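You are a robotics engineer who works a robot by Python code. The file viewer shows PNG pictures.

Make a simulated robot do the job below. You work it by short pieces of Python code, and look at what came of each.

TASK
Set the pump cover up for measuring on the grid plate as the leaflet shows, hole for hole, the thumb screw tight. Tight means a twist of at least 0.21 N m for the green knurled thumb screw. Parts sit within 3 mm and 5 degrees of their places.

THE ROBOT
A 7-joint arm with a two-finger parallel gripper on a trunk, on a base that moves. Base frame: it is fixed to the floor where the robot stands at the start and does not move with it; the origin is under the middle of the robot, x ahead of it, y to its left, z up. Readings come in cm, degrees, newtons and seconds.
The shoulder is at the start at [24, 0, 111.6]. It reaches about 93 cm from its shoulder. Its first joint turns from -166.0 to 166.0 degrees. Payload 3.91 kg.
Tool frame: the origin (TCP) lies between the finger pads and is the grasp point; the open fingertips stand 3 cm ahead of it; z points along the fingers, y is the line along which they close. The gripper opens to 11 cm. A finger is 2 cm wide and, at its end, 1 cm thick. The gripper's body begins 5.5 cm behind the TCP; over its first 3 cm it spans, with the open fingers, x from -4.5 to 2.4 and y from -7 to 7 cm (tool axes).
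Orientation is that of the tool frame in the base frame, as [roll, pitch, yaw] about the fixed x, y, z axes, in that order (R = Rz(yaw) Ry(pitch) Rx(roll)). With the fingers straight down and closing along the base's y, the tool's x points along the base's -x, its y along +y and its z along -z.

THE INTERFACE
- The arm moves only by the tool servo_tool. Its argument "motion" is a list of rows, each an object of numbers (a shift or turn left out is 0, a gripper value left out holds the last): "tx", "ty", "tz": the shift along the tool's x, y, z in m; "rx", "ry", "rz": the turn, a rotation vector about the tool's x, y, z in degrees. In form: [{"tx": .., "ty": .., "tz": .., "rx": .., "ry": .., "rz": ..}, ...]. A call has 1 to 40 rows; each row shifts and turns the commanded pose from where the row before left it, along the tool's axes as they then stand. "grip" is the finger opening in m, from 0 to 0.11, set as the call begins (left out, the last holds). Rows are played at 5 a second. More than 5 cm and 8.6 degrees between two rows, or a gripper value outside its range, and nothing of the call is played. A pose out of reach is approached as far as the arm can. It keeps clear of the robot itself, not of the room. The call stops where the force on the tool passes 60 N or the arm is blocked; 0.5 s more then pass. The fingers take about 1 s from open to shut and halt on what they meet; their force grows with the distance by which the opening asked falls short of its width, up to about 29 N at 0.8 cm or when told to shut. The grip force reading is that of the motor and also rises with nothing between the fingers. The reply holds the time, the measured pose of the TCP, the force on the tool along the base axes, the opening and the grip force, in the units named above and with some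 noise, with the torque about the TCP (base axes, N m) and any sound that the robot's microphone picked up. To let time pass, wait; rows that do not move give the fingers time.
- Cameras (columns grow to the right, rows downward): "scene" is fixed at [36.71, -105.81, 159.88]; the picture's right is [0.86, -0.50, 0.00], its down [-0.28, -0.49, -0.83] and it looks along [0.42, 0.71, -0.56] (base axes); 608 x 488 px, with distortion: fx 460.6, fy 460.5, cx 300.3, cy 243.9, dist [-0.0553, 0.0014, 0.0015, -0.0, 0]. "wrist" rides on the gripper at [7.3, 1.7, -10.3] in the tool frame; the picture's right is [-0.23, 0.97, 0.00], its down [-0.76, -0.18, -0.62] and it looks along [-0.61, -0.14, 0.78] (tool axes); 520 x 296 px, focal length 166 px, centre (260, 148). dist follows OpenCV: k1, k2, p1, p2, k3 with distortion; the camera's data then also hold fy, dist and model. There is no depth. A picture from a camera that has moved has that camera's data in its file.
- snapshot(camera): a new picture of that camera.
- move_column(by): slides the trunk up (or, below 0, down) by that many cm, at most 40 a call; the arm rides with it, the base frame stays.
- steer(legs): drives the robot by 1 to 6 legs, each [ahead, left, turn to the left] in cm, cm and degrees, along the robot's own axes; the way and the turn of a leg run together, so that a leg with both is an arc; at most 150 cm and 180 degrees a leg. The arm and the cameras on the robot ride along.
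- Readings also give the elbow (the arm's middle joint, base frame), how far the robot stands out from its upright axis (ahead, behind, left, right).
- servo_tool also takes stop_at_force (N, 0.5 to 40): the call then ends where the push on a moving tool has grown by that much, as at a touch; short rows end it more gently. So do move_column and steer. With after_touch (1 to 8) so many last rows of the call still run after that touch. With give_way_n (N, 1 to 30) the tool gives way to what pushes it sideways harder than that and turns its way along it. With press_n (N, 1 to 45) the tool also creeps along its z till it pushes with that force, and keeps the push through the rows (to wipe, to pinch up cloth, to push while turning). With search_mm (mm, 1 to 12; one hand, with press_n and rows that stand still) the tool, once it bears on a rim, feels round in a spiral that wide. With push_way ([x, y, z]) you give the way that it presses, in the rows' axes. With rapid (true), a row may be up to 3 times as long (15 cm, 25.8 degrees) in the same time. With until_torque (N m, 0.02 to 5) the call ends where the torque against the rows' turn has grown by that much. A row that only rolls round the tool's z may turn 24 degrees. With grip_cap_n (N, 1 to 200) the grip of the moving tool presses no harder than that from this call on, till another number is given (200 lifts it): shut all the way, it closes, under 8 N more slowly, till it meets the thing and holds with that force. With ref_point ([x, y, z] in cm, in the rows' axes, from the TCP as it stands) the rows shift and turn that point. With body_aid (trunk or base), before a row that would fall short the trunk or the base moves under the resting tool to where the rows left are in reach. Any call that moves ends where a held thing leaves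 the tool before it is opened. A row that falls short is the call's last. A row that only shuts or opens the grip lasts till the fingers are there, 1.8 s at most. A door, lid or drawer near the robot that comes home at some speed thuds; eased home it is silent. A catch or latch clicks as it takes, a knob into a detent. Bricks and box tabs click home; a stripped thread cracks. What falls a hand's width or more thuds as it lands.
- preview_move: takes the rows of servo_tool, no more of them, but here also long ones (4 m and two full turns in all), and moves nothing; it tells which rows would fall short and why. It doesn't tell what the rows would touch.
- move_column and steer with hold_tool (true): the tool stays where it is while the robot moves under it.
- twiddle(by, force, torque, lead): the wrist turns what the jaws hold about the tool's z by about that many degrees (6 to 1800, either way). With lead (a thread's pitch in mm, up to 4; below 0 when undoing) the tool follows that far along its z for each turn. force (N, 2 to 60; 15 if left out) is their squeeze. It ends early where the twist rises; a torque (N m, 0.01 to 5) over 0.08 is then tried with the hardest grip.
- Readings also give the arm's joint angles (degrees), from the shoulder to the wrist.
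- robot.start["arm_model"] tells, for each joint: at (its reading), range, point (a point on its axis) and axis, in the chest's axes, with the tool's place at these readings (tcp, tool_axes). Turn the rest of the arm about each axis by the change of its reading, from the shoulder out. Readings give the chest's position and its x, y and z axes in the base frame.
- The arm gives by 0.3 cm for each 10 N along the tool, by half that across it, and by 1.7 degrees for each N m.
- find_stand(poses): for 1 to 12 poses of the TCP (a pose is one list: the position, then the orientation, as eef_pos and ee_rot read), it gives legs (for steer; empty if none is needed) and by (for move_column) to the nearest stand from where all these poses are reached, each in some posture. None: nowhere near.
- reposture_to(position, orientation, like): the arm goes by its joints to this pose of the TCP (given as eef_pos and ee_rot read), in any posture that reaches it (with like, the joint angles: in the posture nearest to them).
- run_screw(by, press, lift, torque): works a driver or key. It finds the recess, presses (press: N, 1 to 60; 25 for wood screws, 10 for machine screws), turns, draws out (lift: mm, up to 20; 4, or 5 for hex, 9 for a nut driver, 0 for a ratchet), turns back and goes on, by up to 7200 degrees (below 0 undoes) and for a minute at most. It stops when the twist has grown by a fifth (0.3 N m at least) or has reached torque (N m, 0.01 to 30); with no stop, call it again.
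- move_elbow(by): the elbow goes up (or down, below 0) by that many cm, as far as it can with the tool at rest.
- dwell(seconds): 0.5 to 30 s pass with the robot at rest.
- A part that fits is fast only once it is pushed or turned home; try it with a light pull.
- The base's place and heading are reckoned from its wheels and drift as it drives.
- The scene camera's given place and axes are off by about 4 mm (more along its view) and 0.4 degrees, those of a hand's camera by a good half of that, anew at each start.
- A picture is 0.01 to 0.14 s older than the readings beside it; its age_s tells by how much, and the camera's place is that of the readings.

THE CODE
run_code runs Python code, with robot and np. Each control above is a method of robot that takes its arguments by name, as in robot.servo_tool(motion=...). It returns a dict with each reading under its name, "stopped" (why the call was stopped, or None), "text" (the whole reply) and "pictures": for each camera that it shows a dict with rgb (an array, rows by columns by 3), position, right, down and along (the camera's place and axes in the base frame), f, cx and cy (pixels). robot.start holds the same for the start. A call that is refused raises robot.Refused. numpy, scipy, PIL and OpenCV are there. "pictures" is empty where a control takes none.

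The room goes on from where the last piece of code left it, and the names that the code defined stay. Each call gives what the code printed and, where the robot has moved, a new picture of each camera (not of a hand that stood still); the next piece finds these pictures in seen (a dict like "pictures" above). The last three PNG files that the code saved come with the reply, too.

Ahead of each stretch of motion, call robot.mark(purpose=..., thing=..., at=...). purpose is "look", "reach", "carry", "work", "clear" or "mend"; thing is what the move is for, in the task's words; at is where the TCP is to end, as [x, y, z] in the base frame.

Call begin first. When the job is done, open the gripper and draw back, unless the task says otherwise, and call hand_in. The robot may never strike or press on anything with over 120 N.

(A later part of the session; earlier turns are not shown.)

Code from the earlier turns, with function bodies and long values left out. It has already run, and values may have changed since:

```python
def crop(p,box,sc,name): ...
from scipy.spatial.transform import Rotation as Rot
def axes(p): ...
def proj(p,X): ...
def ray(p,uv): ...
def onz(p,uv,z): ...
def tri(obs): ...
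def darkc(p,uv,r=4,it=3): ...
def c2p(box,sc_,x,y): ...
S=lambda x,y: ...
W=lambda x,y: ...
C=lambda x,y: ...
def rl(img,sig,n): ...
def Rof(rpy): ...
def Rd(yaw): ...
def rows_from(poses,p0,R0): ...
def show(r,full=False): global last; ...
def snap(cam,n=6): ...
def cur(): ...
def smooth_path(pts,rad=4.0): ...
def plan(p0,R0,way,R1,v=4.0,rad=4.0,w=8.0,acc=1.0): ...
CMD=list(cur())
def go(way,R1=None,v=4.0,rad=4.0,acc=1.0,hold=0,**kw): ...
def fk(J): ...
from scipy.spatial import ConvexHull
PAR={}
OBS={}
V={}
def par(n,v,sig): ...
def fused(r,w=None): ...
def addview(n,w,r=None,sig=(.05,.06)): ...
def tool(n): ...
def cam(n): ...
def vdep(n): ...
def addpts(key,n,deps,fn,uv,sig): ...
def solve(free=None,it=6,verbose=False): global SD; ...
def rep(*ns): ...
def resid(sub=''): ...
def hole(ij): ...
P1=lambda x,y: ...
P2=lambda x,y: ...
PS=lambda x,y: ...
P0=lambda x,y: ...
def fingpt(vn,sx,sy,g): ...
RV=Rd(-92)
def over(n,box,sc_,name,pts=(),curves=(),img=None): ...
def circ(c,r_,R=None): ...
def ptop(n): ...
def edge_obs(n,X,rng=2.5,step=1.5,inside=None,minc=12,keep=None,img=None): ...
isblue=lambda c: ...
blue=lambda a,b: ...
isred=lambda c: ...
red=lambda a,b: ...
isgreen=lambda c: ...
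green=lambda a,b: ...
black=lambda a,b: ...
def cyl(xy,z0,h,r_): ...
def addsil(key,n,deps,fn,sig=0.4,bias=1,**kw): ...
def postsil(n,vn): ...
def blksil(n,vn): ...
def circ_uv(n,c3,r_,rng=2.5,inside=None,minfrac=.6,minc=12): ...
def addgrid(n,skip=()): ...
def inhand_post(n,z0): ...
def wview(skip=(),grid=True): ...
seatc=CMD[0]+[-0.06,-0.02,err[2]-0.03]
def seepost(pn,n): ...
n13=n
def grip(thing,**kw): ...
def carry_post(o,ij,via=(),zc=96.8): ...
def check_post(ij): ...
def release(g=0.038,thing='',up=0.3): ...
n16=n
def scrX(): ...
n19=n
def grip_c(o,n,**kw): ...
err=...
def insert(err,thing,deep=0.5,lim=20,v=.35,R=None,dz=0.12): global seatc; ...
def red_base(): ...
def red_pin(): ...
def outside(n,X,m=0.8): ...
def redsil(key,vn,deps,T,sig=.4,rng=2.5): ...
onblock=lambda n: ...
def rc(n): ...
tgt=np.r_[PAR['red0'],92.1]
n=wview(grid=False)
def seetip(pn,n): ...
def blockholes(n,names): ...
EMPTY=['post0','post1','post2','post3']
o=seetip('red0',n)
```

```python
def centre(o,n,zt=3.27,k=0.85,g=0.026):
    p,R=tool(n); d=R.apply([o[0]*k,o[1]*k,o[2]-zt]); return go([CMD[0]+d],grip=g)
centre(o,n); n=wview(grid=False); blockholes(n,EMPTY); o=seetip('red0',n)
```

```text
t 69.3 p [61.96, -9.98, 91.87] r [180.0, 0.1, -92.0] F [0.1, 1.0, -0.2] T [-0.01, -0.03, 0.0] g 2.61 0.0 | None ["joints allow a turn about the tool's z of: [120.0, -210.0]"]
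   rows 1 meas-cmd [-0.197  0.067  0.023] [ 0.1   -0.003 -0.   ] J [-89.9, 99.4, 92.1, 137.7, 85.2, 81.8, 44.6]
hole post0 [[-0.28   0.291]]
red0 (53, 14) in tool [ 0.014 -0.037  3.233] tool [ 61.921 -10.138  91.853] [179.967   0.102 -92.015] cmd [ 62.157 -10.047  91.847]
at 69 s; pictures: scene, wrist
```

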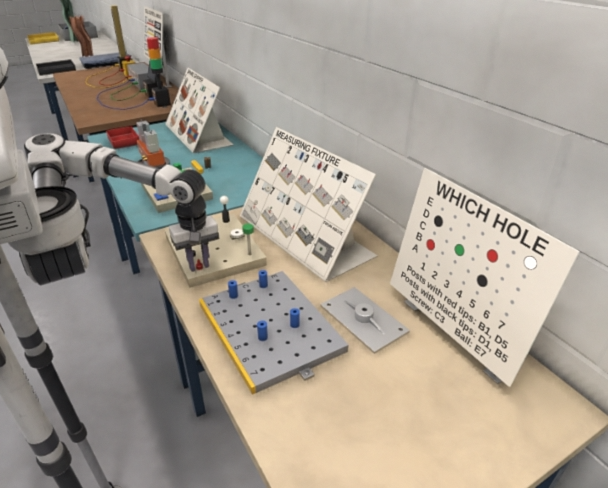

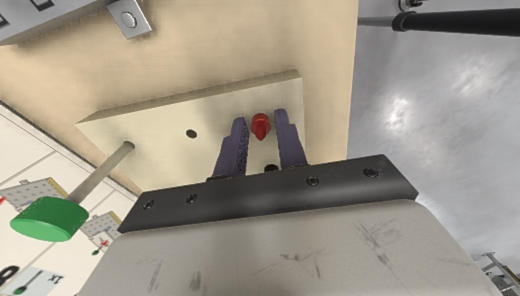

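```python
HP={'B1':[1,0],'D1':[3,0],'B5':[1,4],'D5':[3,4]}
for k in HP: par('p'+k,[0,0],.1)
def ptopP(k): return hole(HP[k])[0]+np.r_[PAR['p'+k],PAR['postd'][1]]
def postX(k): return np.r_[circ(hole(HP[k])[0],PAR['postd'][0]),circ(ptopP(k),PAR['postd'][0])]
def platepost(k,vn,top=True):
    X=postX(k); c=cam(vn)
    if ((X-c['position'])@c['along']).min()<2: return 0
    a=addsil('p'+k,vn,['plate','postd','p'+k],lambda:postX(k),inside=lambda a,b:blue(a,b) and b.mean()>95 and np.ptp(b)<25,sig=.6 if vn[0]=='S' else .4)
    if top and vn[0]=='w':
        u=circ_uv(vn,ptopP(k),.45,inside=lambda a,b:isblue(b) and a.mean()<.75*b.mean(),minfrac=.7)
        if u is not None: addpts('p'+k+'h',vn,['plate','postd','p'+k],lambda:ptopP(k),u,.25)
    return a
addview('S7',snap('scene'))
for _ in range(2):
    print([platepost(k,'S7') for k in HP],[platepost('B1',v) for v in('w14','w15')],[platepost('D5',v) for v in('w20','w21')])
    solve(['p'+k for k in HP])
rep(*['p'+k for k in HP])
CMD[0]=CMD[0]+[-0.15,-0.03,0]
grip('red tip')
def inhand_tip(n,kind,o):
    par('ih',[o[0],0,o[2]+.02,0,0],[.15,.1,.05,1.5,1.5])
    def T(X):
        p,R=tool(n); a=PAR['ih']; Q=Rot.from_rotvec([a[3],a[4],0],degrees=True); return p+R.apply(a[:3]+Q.apply(X*[1,1,-1]))
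    for _ in range(2):
        if kind=='r': k=redsil('ih',n,['ih'],T)
        else: k=addsil('ihb',n,['ih'],lambda:T(cyl([0,0],0,PAR['blkd'][1],PAR['blkd'][0])),inside=lambda a,b:a.max()<75 and np.ptp(a)<15 and (b.mean()>100 or isblue(b)),step=1.)
        solve(['ih'])
    OBS.pop('ihb@'+n,None); OBS.pop('ihp@'+n,None); print(k); rep('ih'); return PAR['ih'].copy(),T
def tip_err(k,kind,o,pic=True):
    n=wview([tuple(v) for v in HP.values()])
    for _ in range(2): a=platepost(k,n,top=False); solve(['p'+k,'d'+n])
    print('post edges',a); rep('p'+k)
    ih,T=inhand_tip(n,kind,o); p,R=tool(n); ih[1]=0; err=ptopP(k)-(p+R.apply(ih[:3])); print(n,p,R.as_euler('xyz',degrees=True),'err',err,CMD[0])
    if pic: over(n,(210,70,310,160),10,'a.png',[ptopP(k)],[postX(k)[:72],postX(k)[72:],T(red_base()[:72]),T(red_base()[72:])])
    return err
def carry_tip(k,kind,o,thing,via=(),zc=98.6):
    st=ptopP(k)-RV.apply([o[0],0,o[2]])
    robot.mark(purpose='carry',thing=thing,at=list(st))
    way=[np.r_[CMD[0][:2],zc]]+[np.r_[v,zc] for v in via]+[np.r_[st[:2],zc],st+[0,0,2.0]]
    r=go(way,RV,rad=[3]+[4]*len(via)+[1.8],acc=.7,hold=2)
    return tip_err(k,kind,o)
err=carry_tip('B1','r',o,'red tip')
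crop(snap('scene'),(205,245,265,305),12,'b.png')
```

```text
[25, 21, 30, 28] [58, 63] [71, 81]
[25, 21, 30, 28] [58, 63] [71, 81]
pB1 [-0.    -0.001] +- [0.007 0.009]
pD1 [ 0.013 -0.06 ] +- [0.058 0.084]
pB5 [ 0.023 -0.013] +- [0.049 0.073]
pD5 [-0.014 -0.002] +- [0.009 0.007]
t 70.3 p [61.96, -9.98, 91.87] r [180.0, 0.1, -92.0] F [0.3, -0.7, 0.2] T [0.0, 0.01, -0.01] g 1.69 28.9 | None ['mean force: [-0.19, -0.28, 0.09]', "joints allow a turn about the tool's z of: [120.0, -210.0]"]
t 73.0 p [65.57, -24.16, 97.41] r [180.0, 0.1, -92.0] F [0.1, 0.1, -0.1] T [0.04, -0.01, 0.03] g 1.69 29.5 | None ['mean force: [-0.14, 0.37, -0.03]', "joints allow a turn about the tool's z of: [150.0, -200.0]"]
   rows 13 meas-cmd [ 0.104 -0.029  0.122] [ 0.1   -0.003 -0.   ] J [-65.0, 107.0, 85.8, 133.7, 74.8, 81.4, 23.5]
w24 holes ['A1', 'A2', 'B2', 'B3', 'C1', 'C2', 'C3', 'D2', 'D3', 'E1', 'E2', 'E3'] [-0.021  0.771]
w24 holes ['A1', 'A2', 'B2', 'B3', 'C1', 'C2', 'C3', 'D2', 'D3', 'E1', 'E2', 'E3'] [-0.008  0.005]
post edges 41
pB1 [-0.001 -0.   ] +- [0.006 0.008]
(40, 14)
ih [ 0.002 -0.034  3.296  0.176  0.988] +- [0.024 0.013 0.045 0.428 0.566]
w24 [ 65.632 -24.178  97.286] [179.91    0.084 -91.961] err [-0.162  0.031 -1.934] [ 65.466 -24.131  97.288]
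at 73 s; pictures: scene, wrist, a.png, b.png
```

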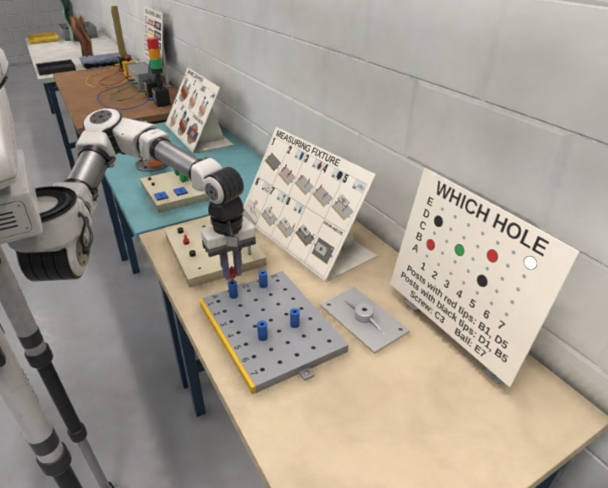

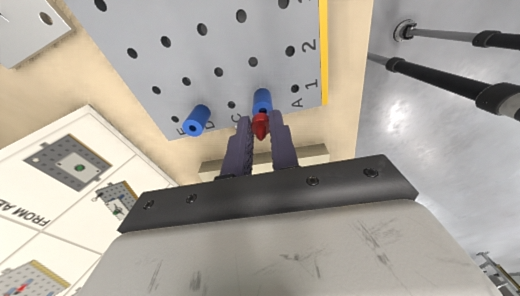

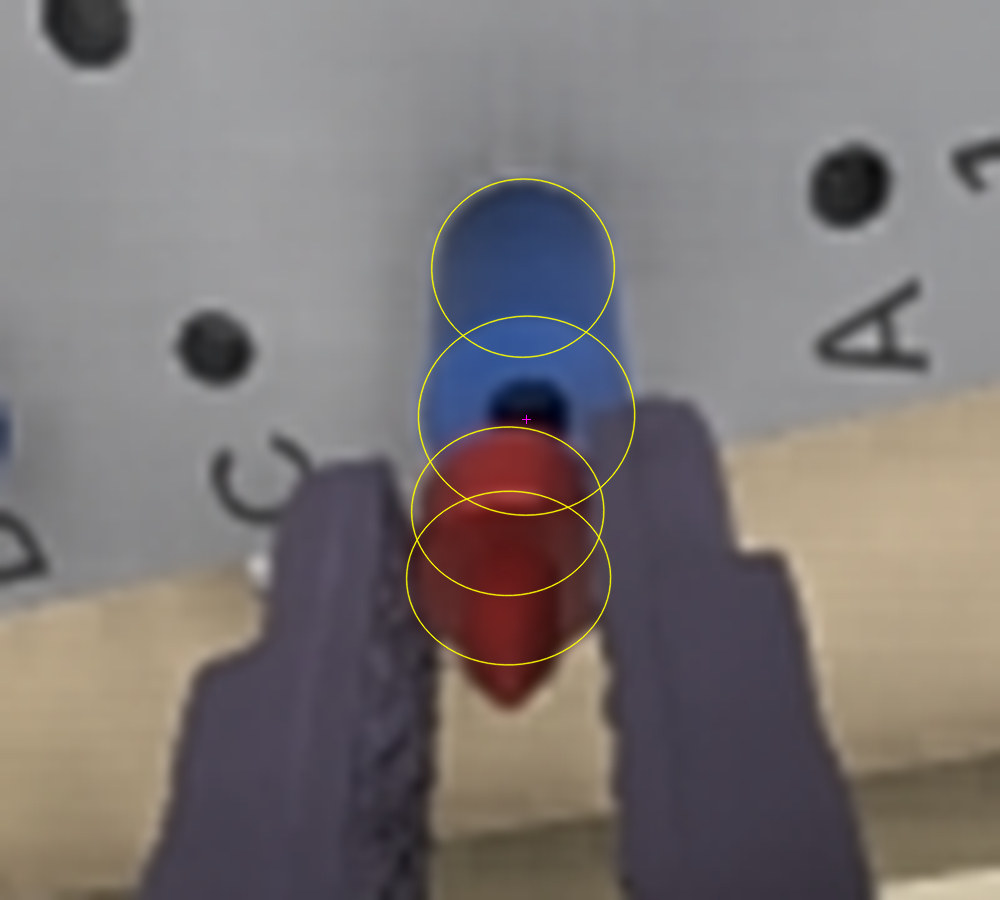

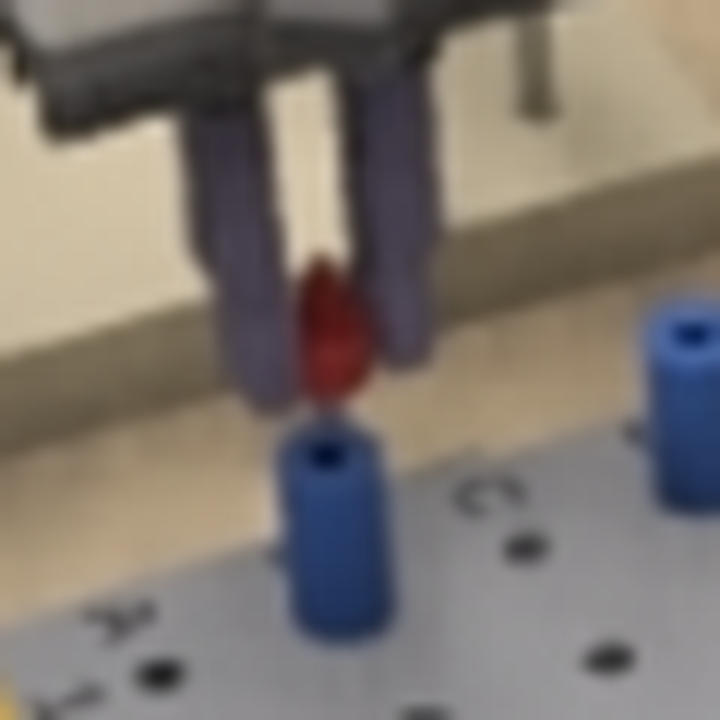

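```python
r=insert(err*[.95,.95,1],'red tip',deep=.3,lim=14,v=.3); e=tip_err('B1','r',o)
```

```text
t 75.4 p [65.55, -24.06, 95.31] r [-179.8, -0.1, -92.0] F [1.1, -1.0, 8.1] T [-0.01, -0.06, 0.02] g 1.69 28.6 | None ['mean force: [1.43, -0.71, 8.11]', "joints allow a turn about the tool's z of: [150.0, -200.0]"]
   rows 11 meas-cmd [0.237 0.042 0.256] [-0.107 -0.196  0.   ] J [-64.8, 105.8, 88.9, 134.8, 78.1, 79.6, 22.6]
rel seat [ 0.197  0.044 -0.098]
w25 holes ['A1', 'A2', 'B2', 'B3', 'C1', 'C2', 'C3', 'D2', 'D3', 'E1', 'E2', 'E3'] [-0.476 -0.449]
w25 holes ['A1', 'A2', 'B2', 'B3', 'C1', 'C2', 'C3', 'D2', 'D3', 'E1', 'E2', 'E3'] [-0.012 -0.017]
post edges 34
pB1 [ 0.001 -0.002] +- [0.006 0.008]
(31, 15)
ih [ 0.003 -0.04   3.305  0.225  1.273] +- [0.025 0.016 0.046 0.5   0.565]
w25 [ 65.445 -24.106  95.263] [-179.797   -0.063  -91.977] err [ 0.011 -0.033  0.098] [ 65.313 -24.102  95.054]
at 75 s; pictures: scene, wrist, a.png
```

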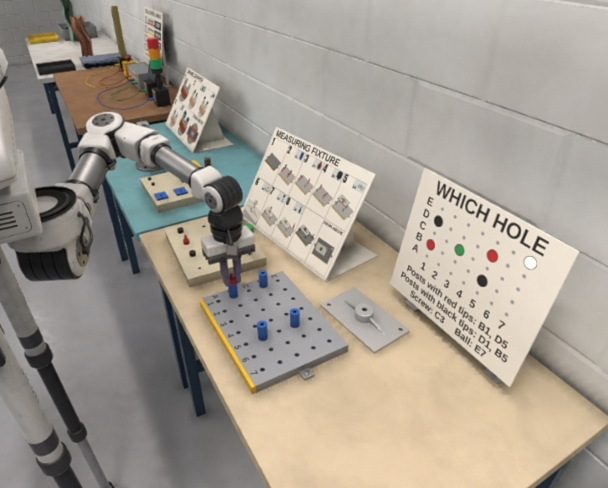

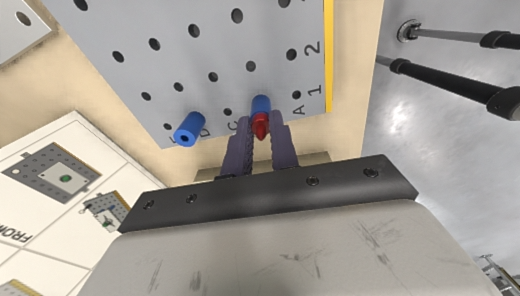

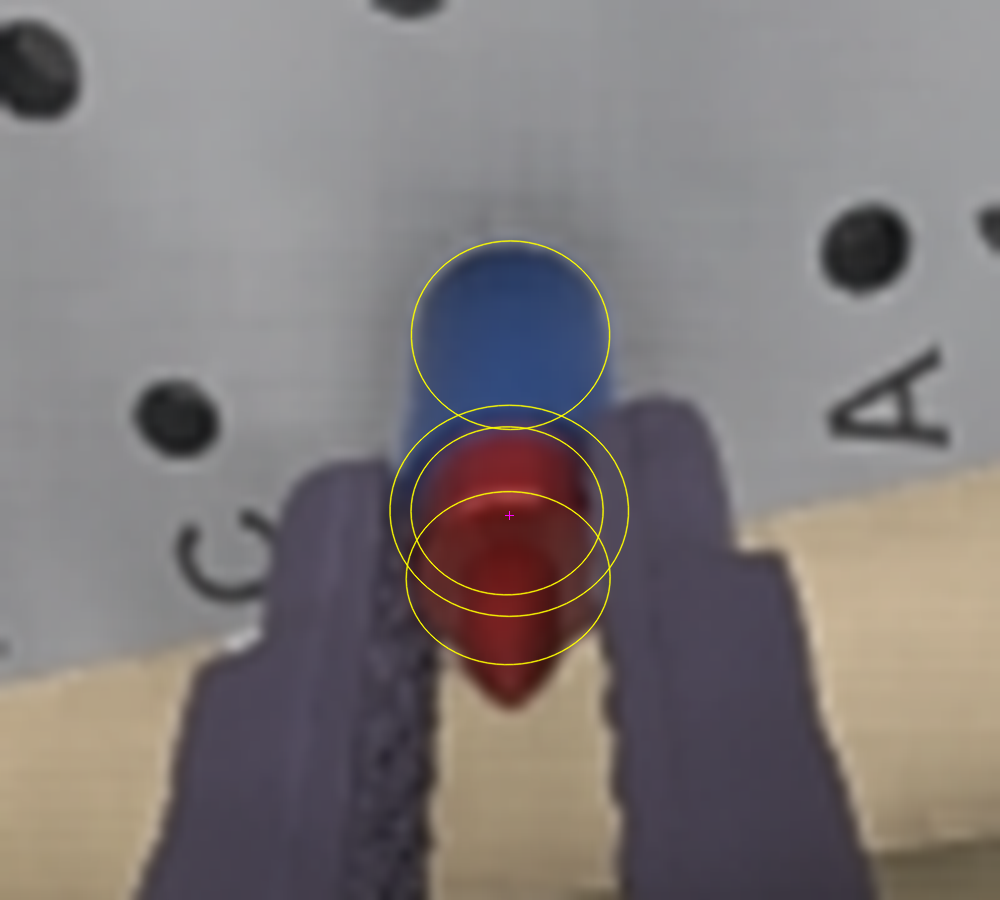

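```python
release(0.034,'red tip',up=.25)
CMD[0]=CMD[0]+[0.05,0,0]
def reach_tip(pn,thing,zc=99.2,via=()):
    global n,o
    tgt=np.r_[PAR[pn],92.05]
    robot.mark(purpose='reach',thing=thing,at=list(tgt))
    r=go([np.r_[CMD[0][:2],zc]]+[np.array(v) for v in via]+[np.r_[tgt[:2],96.5],tgt],RV,rad=[1.2]+[4]*len(via)+[2.0],acc=.7,hold=1)
    n=wview(grid=False); blockholes(n,EMPTY); o=seetip(pn,n)
    if np.abs(o[:2]).max()>.07 or abs(o[2]-3.27)>.08:
        centre(o,n,k=.95); n=wview(grid=False); blockholes(n,EMPTY); o=seetip(pn,n)
EMPTY.append('red0')
reach_tip('red1','red tip')
```

```text
t 76.2 p [65.52, -24.05, 95.32] r [180.0, 0.1, -92.1] F [-1.1, 0.8, -0.4] T [-0.01, 0.01, 0.03] g 3.36 0.1 | None ["joints allow a turn about the tool's z of: [150.0, -200.0]"]
   rows 1 meas-cmd [0.207 0.052 0.016] [ 0.1   -0.004 -0.1  ] J [-64.7, 105.9, 88.9, 134.7, 77.8, 79.8, 22.6]
t 79.5 p [62.52, 2.83, 92.2] r [180.0, 0.1, -92.1] F [0.5, -1.1, -0.1] T [0.0, 0.02, -0.02] g 3.36 0.0 | None ["joints allow a turn about the tool's z of: [100.0, -240.0]"]
   rows 16 meas-cmd [-0.259 -0.004  0.15 ] [ 0.1   -0.004 -0.1  ] J [-101.0, 97.1, 92.0, 124.8, 85.4, 84.4, 68.3]
hole post1 [[0.663 0.29 ]]
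hole post2 [[0.305 0.066]]
red1 (54, 14) in tool [-0.025 -0.205  3.534] tool [62.572  2.809 92.154] [179.998   0.126 -92.046] cmd [62.779  2.834 92.05 ]
t 80.2 p [62.91, 2.83, 91.94] r [180.0, 0.1, -92.1] F [0.5, 0.6, 0.4] T [0.01, 0.02, 0.02] g 2.57 0.0 | None ["joints allow a turn about the tool's z of: [100.0, -240.0]"]
   rows 1 meas-cmd [-0.064 -0.021  0.154] [ 0.1   -0.004 -0.1  ] J [-100.4, 96.9, 92.4, 124.4, 85.8, 84.2, 68.0]
hole post1 [[0.417 0.841]]
hole post2 [[0.216 0.452]]
red1 (47, 15) in tool [-0.088  0.11   3.228] tool [62.884  2.736 91.847] [-179.985    0.116  -92.005] cmd [62.974  2.851 91.786]
at 80 s; pictures: scene, wrist
```

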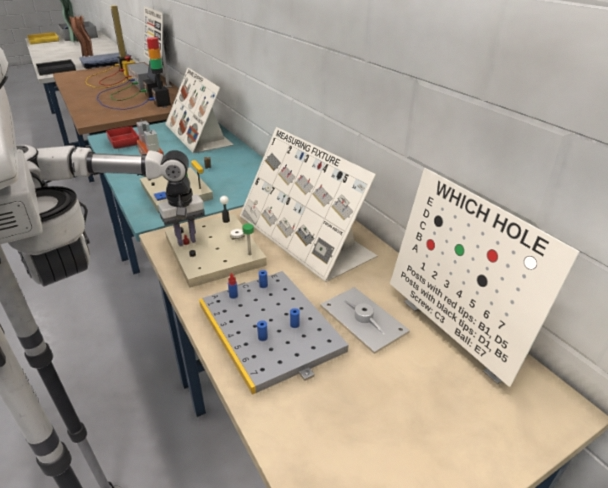

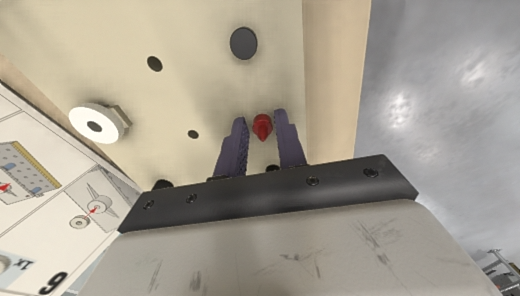

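```python
def grip_tip(pn):
    global n,o
    p,R=tool(n); d=R.apply([0,o[1]*.6,0]) if abs(o[1])>.05 else np.array([0,0,1e-4])
    go([CMD[0]+d],grip=0.0)
    n=wview(grid=False); blockholes(n,EMPTY); solve(['d'+n]); p,R=tool(n); o=R.inv().apply(np.r_[PAR[pn],PAR['blockz']]-p); print('o',o,SD['d'+n]); EMPTY.append(pn)
grip_tip('red1')
err=carry_tip('D5','r',o,'red tip',zc=99.5)
```

```text
t 80.8 p [62.88, 2.83, 91.94] r [179.9, 0.1, -92.1] F [-0.8, 0.0, -0.1] T [-0.02, 0.05, 0.0] g 1.64 28.9 | None ["joints allow a turn about the tool's z of: [100.0, -240.0]"]
   rows 1 meas-cmd [-0.028 -0.024  0.154] [ 0.104  0.096 -0.1  ] J [-100.4, 96.9, 92.4, 124.4, 85.7, 84.2, 68.1]
hole post1 [[0.261 0.647]]
hole post2 [[-0.008  0.259]]
o [-0.084  0.068  3.253] [0.024 0.014 0.034 0.059 0.059 0.058]
t 85.1 p [73.41, -40.3, 97.33] r [180.0, 0.1, -92.1] F [-0.4, -0.2, 0.0] T [-0.01, 0.04, -0.02] g 1.64 29.0 | None ['mean force: [-0.28, -0.06, -0.08]', "joints allow a turn about the tool's z of: [160.0, -190.0]"]
   rows 21 meas-cmd [ 0.08  -0.048  0.022] [ 0.1   -0.004 -0.1  ] J [-33.0, 107.7, 92.6, 111.9, 74.4, 81.2, 14.5]
w29 holes ['A2', 'A3', 'A4', 'A5', 'A6', 'B2', 'B3', 'B4', 'B6', 'C2', 'C3', 'C4', 'C5', 'C6', 'D6', 'D7', 'E2', 'E5', 'E6', 'E7'] [-0.385 -0.444]
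w29 holes ['A2', 'A3', 'A4', 'A5', 'A6', 'B2', 'B3', 'B4', 'B6', 'C2', 'C3', 'C4', 'C5', 'C6', 'D6', 'D7', 'E5', 'E6', 'E7'] [-0.003  0.002]
post edges 40
pD5 [-0.016 -0.003] +- [0.008 0.007]
(46, 14)
ih [-0.072 -0.063  3.282  0.133  1.438] +- [0.025 0.012 0.044 0.408 0.528]
w29 [ 73.366 -40.217  97.292] [-179.963    0.127  -91.984] err [-0.04  -0.03  -1.955] [ 73.33  -40.252  97.308]
at 85 s; pictures: scene, wrist, a.png
```

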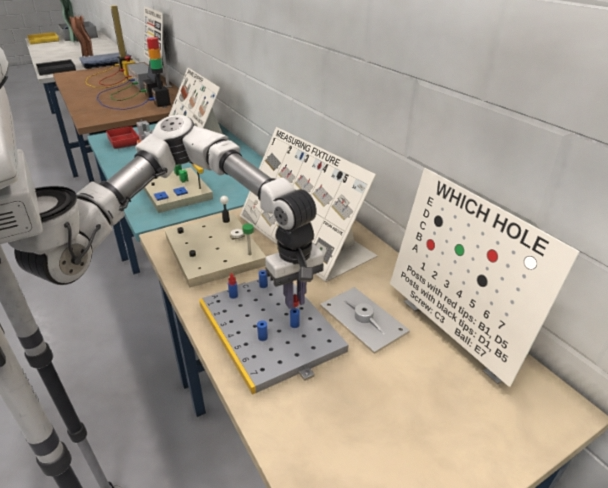

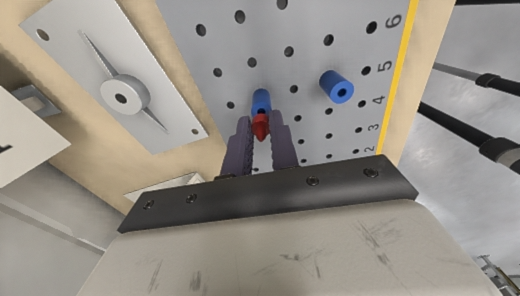

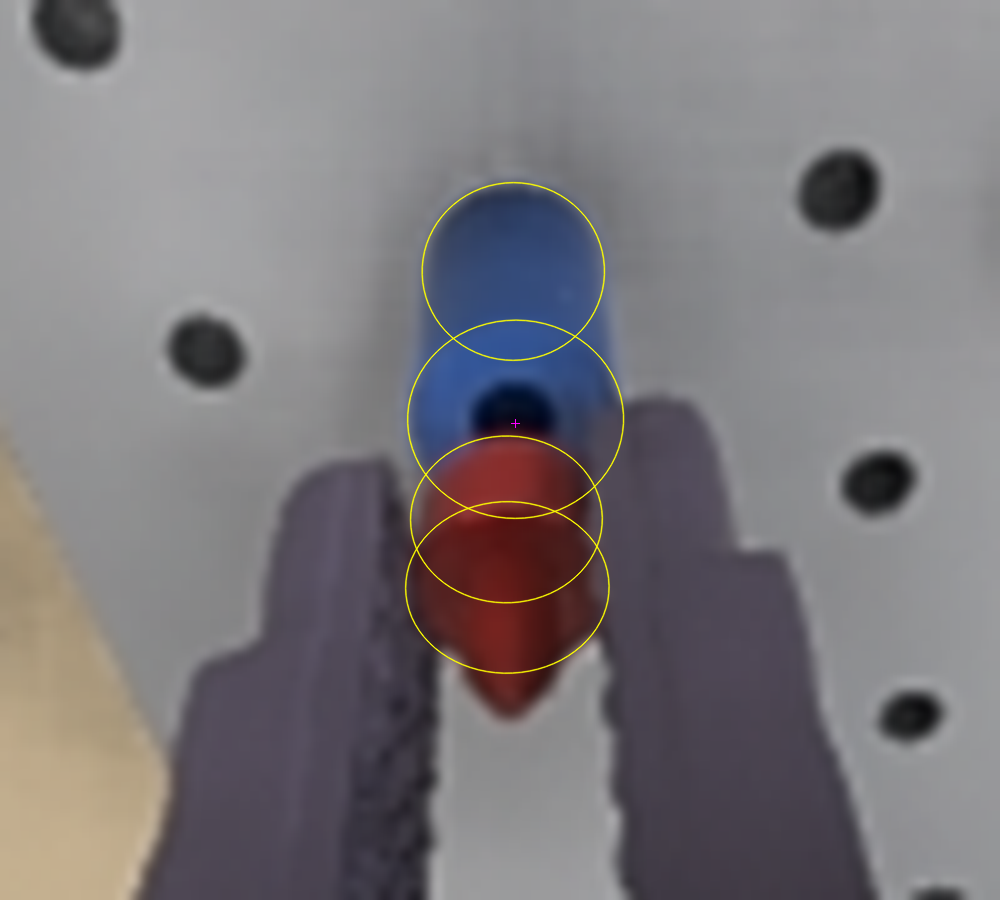

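```python
platepost('B5','w29'); platepost('D1','w24'); platepost('D1','w25'); solve(['pB5','pD1']); rep('pB5','pD1')
r=insert(err*[.9,.9,1],'red tip',deep=.3,lim=14,v=.3); e=tip_err('D5','r',o,pic=False)
```

```text
pB5 [ 0.011 -0.015] +- [0.01  0.011]
pD1 [ 0.033 -0.039] +- [0.013 0.013]
t 87.5 p [73.44, -40.35, 95.27] r [-179.8, 0.1, -91.9] F [-0.1, 0.4, 6.2] T [0.01, -0.03, 0.0] g 1.64 29.0 | None ['mean force: [-0.23, 0.22, 7.33]', "joints allow a turn about the tool's z of: [160.0, -190.0]"]
   rows 11 meas-cmd [ 0.146 -0.072  0.217] [ 0.093 -0.203  0.1  ] J [-32.6, 106.4, 94.9, 112.4, 76.7, 79.6, 13.8]
rel seat [ 0.142  0.01  -0.154]
w30 holes ['A3', 'A4', 'A5', 'A6', 'B3', 'B4', 'B6', 'C3', 'C4', 'C5', 'C6', 'D6', 'D7', 'E5', 'E6', 'E7'] [-0.355 -0.158]
w30 holes ['A3', 'A4', 'A5', 'A6', 'B3', 'B4', 'B6', 'C3', 'C4', 'C5', 'C6', 'D6', 'D7', 'E5', 'E6', 'E7'] [-0.006 -0.   ]
post edges 32
pD5 [-0.02  -0.004] +- [0.007 0.007]
(34, 14)
ih [-0.062 -0.096  3.295  1.368  2.205] +- [0.031 0.014 0.044 0.488 0.645]
w30 [ 73.345 -40.237  95.225] [-179.803    0.172  -91.984] err [-0.032 -0.004  0.125] [ 73.294 -40.278  95.053]
at 88 s; pictures: scene, wrist
```

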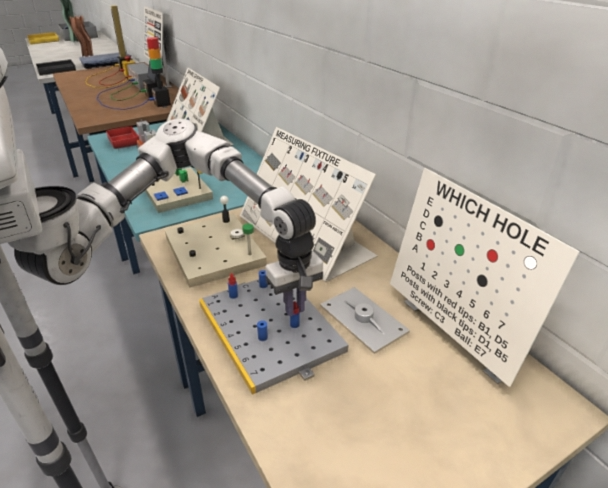

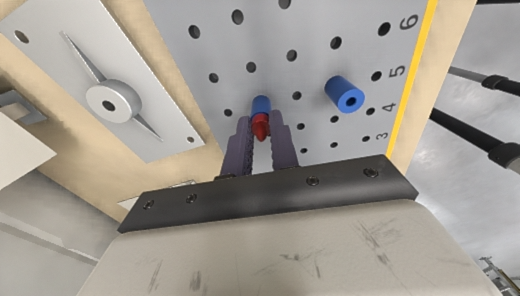

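```python
release(0.034,'red tip',up=.25)
def reach_tip(pn,thing,zc=99.4,via=()):
    global n,o
    tgt=np.r_[PAR[pn],91.93]
    robot.mark(purpose='reach',thing=thing,at=list(tgt)); tgt=tgt+[0.13,0.04,0]
    r=go([np.r_[CMD[0][:2],zc]]+[np.array(v) for v in via]+[np.r_[tgt[:2],96.5],tgt],RV,rad=[1.2]+[4]*len(via)+[2.0],acc=.7,hold=1)
    n=wview(grid=False); blockholes(n,EMPTY); o=seetip(pn,n)
reach_tip('blk0','black tip',via=[(67.3,-20,99.4)])
over(n,(180,60,340,180),7,'a.png',[],list(cyl(PAR['blk0'],PAR['blockz'][0],1.15,.91).reshape(2,72,3)))
```

```text
t 88.2 p [73.43, -40.35, 95.26] r [-179.8, 0.2, -91.9] F [-0.1, 0.1, 1.1] T [0.04, 0.01, -0.04] g 3.36 0.0 | None ["joints allow a turn about the tool's z of: [160.0, -190.0]"]
   rows 1 meas-cmd [ 0.136 -0.072 -0.043] [ 0.193 -0.207  0.1  ] J [-32.6, 106.4, 94.8, 112.5, 76.7, 79.6, 13.7]
t 92.1 p [62.44, -3.88, 91.93] r [-179.8, 0.1, -91.9] F [0.3, -0.5, -0.6] T [0.01, -0.01, 0.01] g 3.36 0.1 | None ["joints allow a turn about the tool's z of: [110.0, -230.0]"]
   rows 19 meas-cmd [-0.053 -0.268  0.   ] [ 0.093 -0.203  0.1  ] J [-96.4, 98.7, 92.3, 132.0, 85.3, 82.5, 56.6]
hole post0 [[ 0.337 -0.001]]
hole post1 [[ 0.196 -0.372]]
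hole red0 [[0.003 0.098]]
blk0 36 in tool [-0.124  0.093  3.388] tool [62.44  -3.789 92.008] [-179.814    0.162  -91.945] cmd [62.493 -3.612 91.93 ]
at 92 s; pictures: scene, wrist, a.png
```

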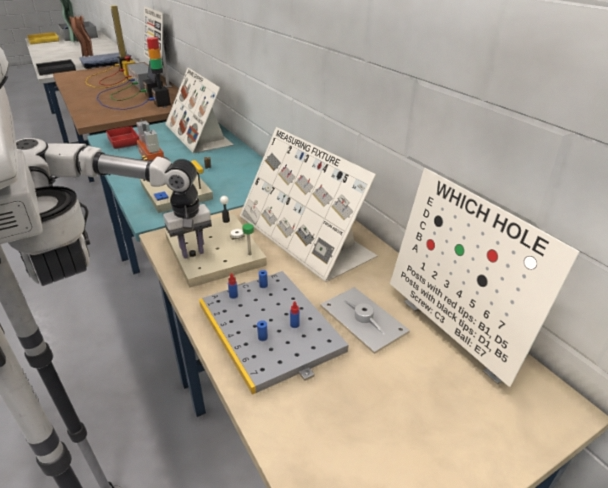

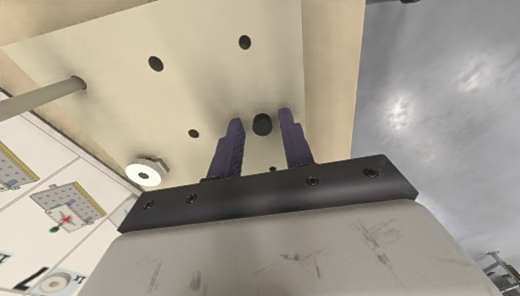

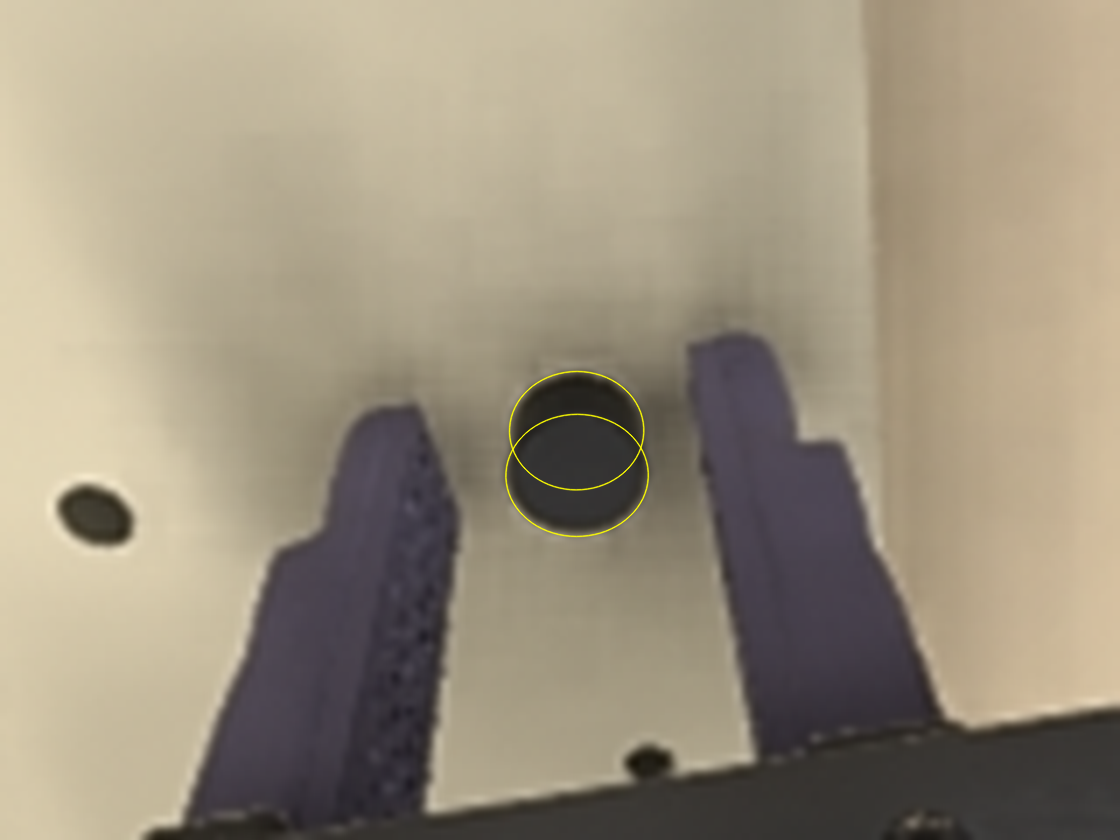

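```python
def grip_tip(pn,zt=3.27):
    global n,o
    p,R=tool(n); d=R.apply([o[0]*.7,o[1]*.7,o[2]-zt])
    if np.abs(o[:2]).max()>.15 or abs(o[2]-zt)>.15: go([CMD[0]+d],grip=0.026); grip('')
    else: go([CMD[0]+d],grip=0.0)
    n=wview(grid=False); blockholes(n,EMPTY); solve(['d'+n]); p,R=tool(n); o=R.inv().apply(np.r_[PAR[pn],PAR['blockz']]-p); print('o',o,SD['d'+n]); EMPTY.append(pn)
grip_tip('blk0')
CMD[1]=Rof([180.12,0.12,-91.97])
err=carry_tip('D1','b',o,'black tip',zc=99.0)
```

```text
t 92.9 p [62.37, -3.48, 91.98] r [-179.8, 0.1, -91.9] F [0.1, 0.5, 0.3] T [0.01, -0.02, 0.01] g 1.65 28.9 | None ["joints allow a turn about the tool's z of: [110.0, -230.0]"]
   rows 1 meas-cmd [-0.061  0.043  0.168] [ 0.093 -0.203  0.1  ] J [-96.8, 98.6, 92.4, 131.9, 85.4, 82.4, 57.1]
hole post0 [[0.226 0.818]]
hole post1 [[0.143 0.428]]
hole red0 [[0.024 0.951]]
o [0.128 0.019 3.277] [0.014 0.009 0.027 0.059 0.059 0.052]
t 96.2 p [73.52, -23.89, 97.38] r [179.8, -0.2, -91.9] F [-0.3, -0.6, 0.2] T [0.02, -0.01, -0.01] g 1.65 29.3 | None ['mean force: [-0.2, 0.15, 0.16]', "joints allow a turn about the tool's z of: [140.0, -210.0]"]
   rows 16 meas-cmd [0.032 0.216 0.047] [-0.193  0.207  0.1  ] J [-58.0, 106.1, 89.5, 119.2, 75.4, 82.5, 31.5]
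w33 holes ['A1', 'A2', 'B2', 'C1', 'C2', 'D2', 'D3', 'E1', 'E2', 'E3'] [-0.615  0.11 ]
w33 holes ['A1', 'A2', 'B2', 'C1', 'C2', 'D2', 'D3', 'E1', 'E2', 'E3'] [-0.012  0.004]
post edges 42
pD1 [ 0.031 -0.04 ] +- [0.009 0.012]
34
ih [ 0.169  0.004  3.262 -0.318  0.177] +- [0.026 0.017 0.043 1.372 1.397]
w33 [ 73.471 -23.971  97.353] [179.868  -0.199 -91.974] err [ 0.024 -0.084 -2.036] [ 73.488 -24.106  97.333]
at 96 s; pictures: scene, wrist, a.png
```

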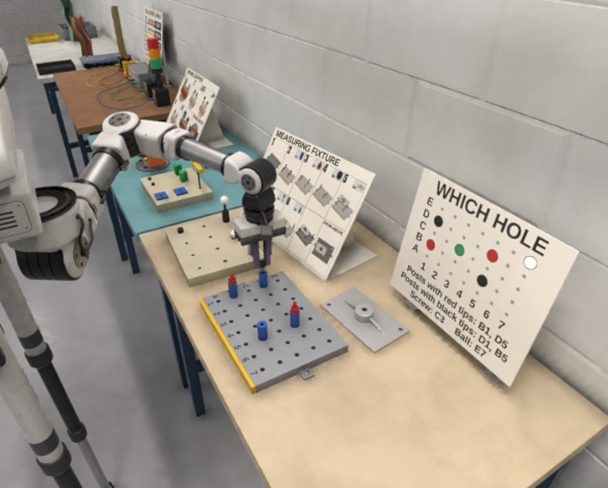

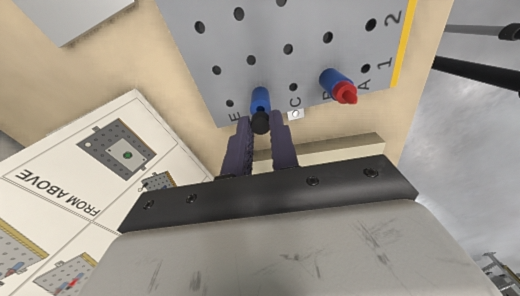

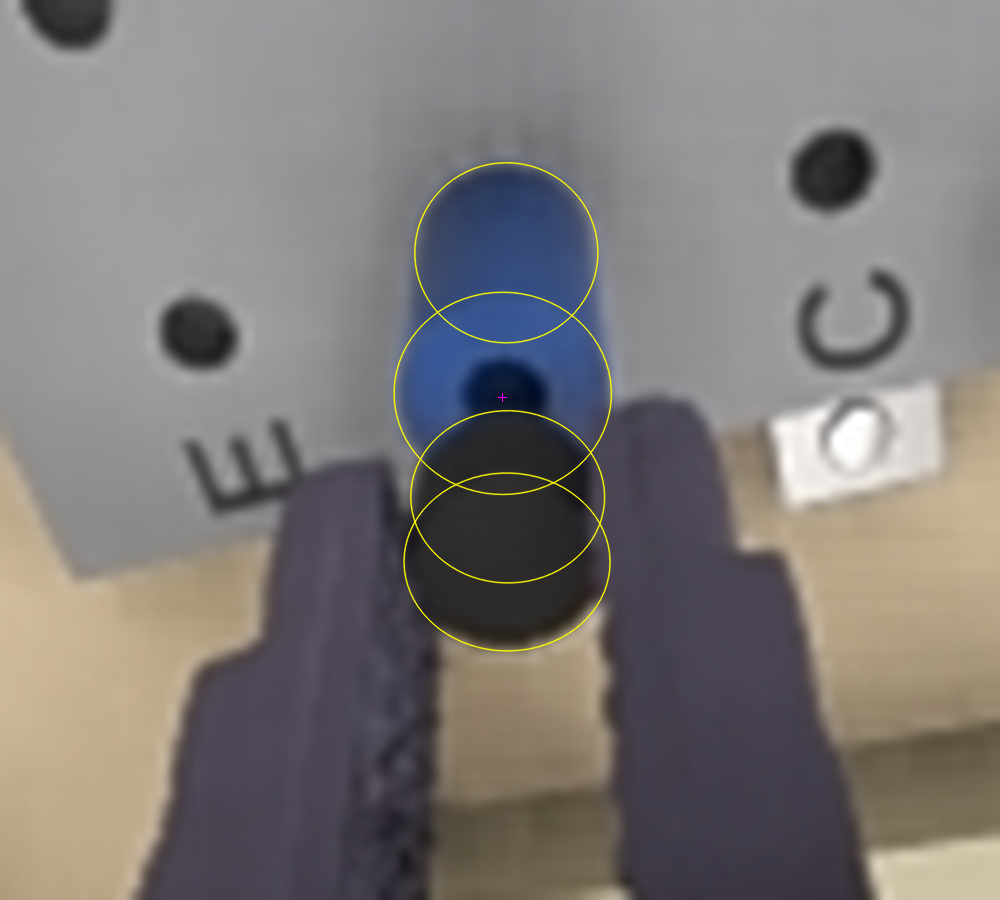

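```python
CMD[1]=Rof([179.93,-0.1,-92.0])
r=insert(err+[-0.024,0,0],'black tip',deep=.3,lim=14,v=.3); e=tip_err('D1','b',o,pic=False)
```

```text
t 98.6 p [73.49, -24.16, 95.32] r [179.9, 0.2, -92.0] F [-1.0, 1.8, 5.8] T [0.14, 0.02, -0.02] g 1.65 29.1 | None ['mean force: [-0.65, 2.8, 5.18]', "joints allow a turn about the tool's z of: [140.0, -210.0]"]
   rows 11 meas-cmd [0.003 0.03  0.324] [0.301 0.02  0.   ] J [-57.1, 104.9, 92.1, 119.6, 77.9, 81.1, 30.4]
rel seat [ 0.022  0.023 -0.026]
w34 holes ['A1', 'A2', 'B2', 'C1', 'C2', 'D2', 'D3', 'E1', 'E2', 'E3'] [-0.263 -0.527]
w34 holes ['A1', 'A2', 'B2', 'C1', 'C2', 'D2', 'D3', 'E1', 'E2', 'E3'] [-0.008 -0.007]
post edges 33
pD1 [ 0.036 -0.036] +- [0.008 0.011]
29
ih [ 0.129  0.008  3.292 -0.509 -0.196] +- [0.027 0.023 0.043 1.448 1.429]
w34 [ 73.501 -24.183  95.315] [179.988   0.174 -91.938] err [-0.009  0.071  0.032] [ 73.487 -24.19   94.996]
at 99 s; pictures: scene, wrist
```

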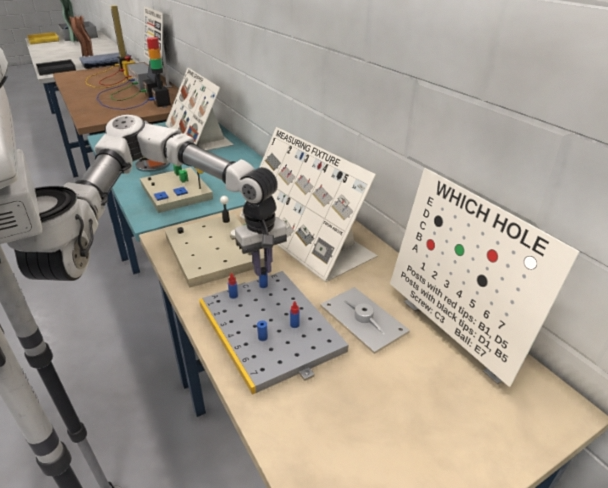

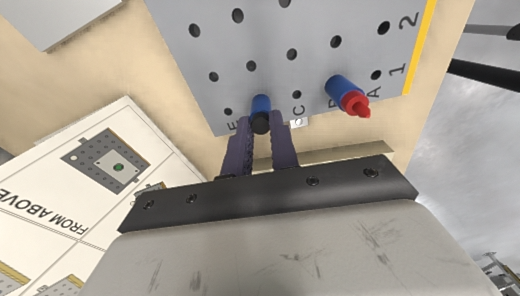

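```python
robot.mark(purpose='clear',thing='black tip',at=[73.5,-24.1,95.3])
go([CMD[0]+[0,0.08,0.2]],grip=0.034)
reach_tip('blk1','black tip',zc=98.2,via=[(68,-14,98)])
if np.abs(o[:2]).max()<.4:
    grip_tip('blk1')
    err=carry_tip('B5','b',o,'black tip',zc=100.4)
```

```text
t 99.3 p [73.58, -24.25, 95.23] r [179.9, 0.2, -92.0] F [0.0, -0.3, -0.1] T [-0.01, -0.01, 0.02] g 3.34 0.0 | None ["joints allow a turn about the tool's z of: [140.0, -210.0]"]
   rows 1 meas-cmd [ 0.093 -0.14   0.034] [0.301 0.02  0.   ] J [-57.1, 104.9, 92.2, 119.7, 78.0, 81.0, 30.3]
t 103.1 p [63.49, 9.4, 92.05] r [179.9, 0.2, -92.0] F [-0.2, 1.2, 0.6] T [0.0, 0.0, 0.01] g 3.34 0.0 | None ["joints allow a turn about the tool's z of: [90.0, -250.0]"]
   rows 18 meas-cmd [0.175 0.034 0.12 ] [0.203 0.093 0.   ] J [-102.0, 97.5, 93.3, 115.2, 84.8, 83.9, 79.0]
hole post2 [[0.108 0.371]]
hole post3 [[-0.197  0.158]]
hole red1 [[-0.245  0.642]]
blk1 36 in tool [0.037 0.198 3.416] tool [63.388  9.342 92.036] [179.952   0.203 -91.925] cmd [63.315  9.366 91.93 ]
t 103.8 p [63.22, 9.31, 92.09] r [179.9, 0.2, -92.0] F [0.1, 0.1, 0.3] T [0.02, 0.02, 0.03] g 2.57 0.1 | None ["joints allow a turn about the tool's z of: [90.0, -250.0]"]
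   rows 1 meas-cmd [ 0.045 -0.035  0.306] [0.203 0.093 0.   ] J [-102.2, 97.4, 93.5, 115.4, 84.9, 83.8, 79.0]
t 104.6 p [63.22, 9.31, 92.08] r [179.9, 0.2, -92.0] F [0.7, 0.9, -0.1] T [0.01, 0.02, 0.03] g 1.68 28.8 | None ['mean force: [-0.24, -0.3, -0.3]', "joints allow a turn about the tool's z of: [90.0, -250.0]"]
hole post2 [[-0.384 -0.13 ]]
hole post3 [[-0.39   0.033]]
hole red1 [[-0.338  0.004]]
o [0.017 0.027 3.303] [0.014 0.009 0.027 0.059 0.059 0.052]
t 109.3 p [65.46, -40.03, 97.2] r [179.9, 0.2, -92.0] F [-0.5, 0.5, -0.6] T [0.03, -0.04, -0.01] g 1.68 29.0 | None ['mean force: [-0.2, 0.15, -0.2]', "joints allow a turn about the tool's z of: [170.0, -180.0]"]
   rows 23 meas-cmd [ 0.086  0.082 -0.159] [0.203 0.093 0.   ] J [-36.2, 108.3, 89.0, 125.8, 74.4, 80.4, 3.2]
w37 holes ['A2', 'A3', 'A4', 'A5', 'A6', 'B6', 'B7', 'C2', 'C5', 'C6', 'C7', 'D4', 'D6', 'D7', 'E3', 'E5', 'E6', 'E7'] [-0.094 -0.122]
w37 holes ['A2', 'A3', 'A4', 'A5', 'A6', 'B6', 'B7', 'C2', 'C5', 'C6', 'C7', 'D4', 'D6', 'D7', 'E3', 'E5', 'E6', 'E7'] [-0.01  -0.002]
post edges 42
pB5 [ 0.024 -0.012] +- [0.007 0.009]
30
ih [ 0.05   0.002  3.287 -0.14   0.243] +- [0.027 0.018 0.043 1.392 1.423]
w37 [ 65.46  -40.071  97.261] [179.946   0.172 -91.884] err [-0.069 -0.014 -1.919] [ 65.374 -40.112  97.359]
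at 109 s; pictures: scene, wrist, a.png
```

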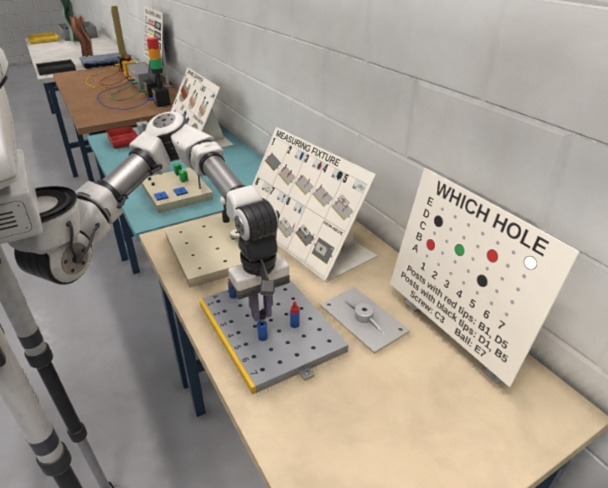

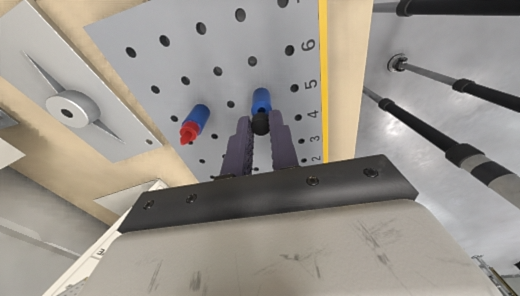

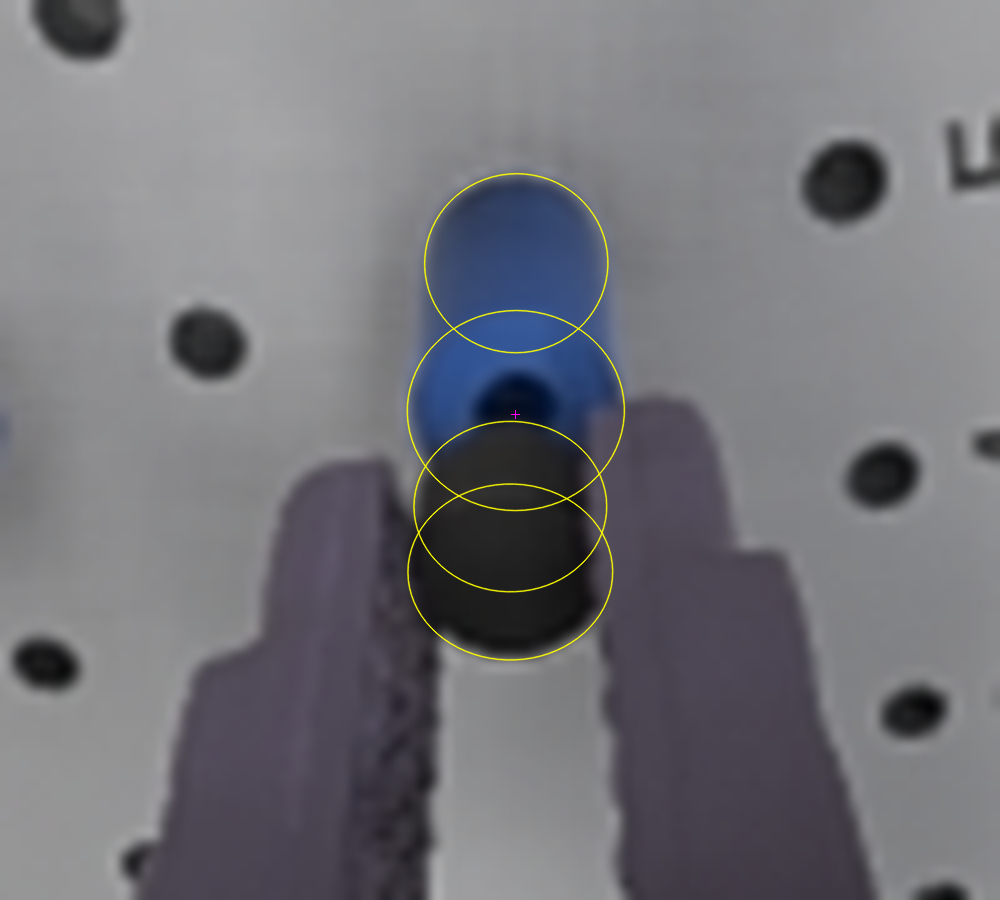

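```python
r=insert(err,'black tip',deep=.33,lim=14,v=.3); e=tip_err('B5','b',o,pic=False)
solve(it=3); rep('he','plate')
crop(V['w17'],(0,0,220,180),7,'a.png'); crop(V['w29'],(0,0,220,180),7,'b.png'); crop(V['w21'],(0,30,170,200),7,'c.png')
```

```text
t 111.7 p [65.49, -40.25, 95.25] r [179.6, 0.5, -91.9] F [-2.7, 2.7, 8.5] T [0.15, 0.15, -0.02] g 1.68 29.1 | None ['mean force: [-2.22, 2.84, 8.19]', "joints allow a turn about the tool's z of: [170.0, -180.0]"]
   rows 11 meas-cmd [ 0.185 -0.124  0.14 ] [0.513 0.383 0.102] J [-35.2, 107.1, 91.8, 126.0, 76.8, 79.1, 2.5]
rel seat [ 0.179 -0.08  -0.213]
w38 holes ['A3', 'A4', 'A5', 'A6', 'B6', 'B7', 'C5', 'C6', 'C7', 'D4', 'D6', 'D7', 'E3', 'E5', 'E6', 'E7'] [-0.344 -0.599]
w38 holes ['A3', 'A4', 'A5', 'A6', 'B6', 'B7', 'C5', 'C6', 'C7', 'D4', 'D6', 'D7', 'E3', 'E5', 'E6', 'E7'] [-0.015 -0.008]
post edges 31
pB5 [ 0.023 -0.009] +- [0.006 0.008]
15
ih [0.006 0.018 3.308 0.037 0.176] +- [0.034 0.037 0.046 1.481 1.489]
w38 [ 65.443 -40.181  95.335] [179.725   0.399 -91.905] err [-0.042  0.041  0.028] [ 65.305 -40.126  95.11 ]
he [  7.533   1.712 -10.515   0.15    0.101  -0.063] +- [0.033 0.018 0.105 0.02  0.023 0.034]
plate [ 61.476 -24.12   88.019  -0.377   3.996] +- [0.019 0.032 0.105 0.033 0.002]
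at 112 s; pictures: scene, wrist, a.png, b.png, c.png
```

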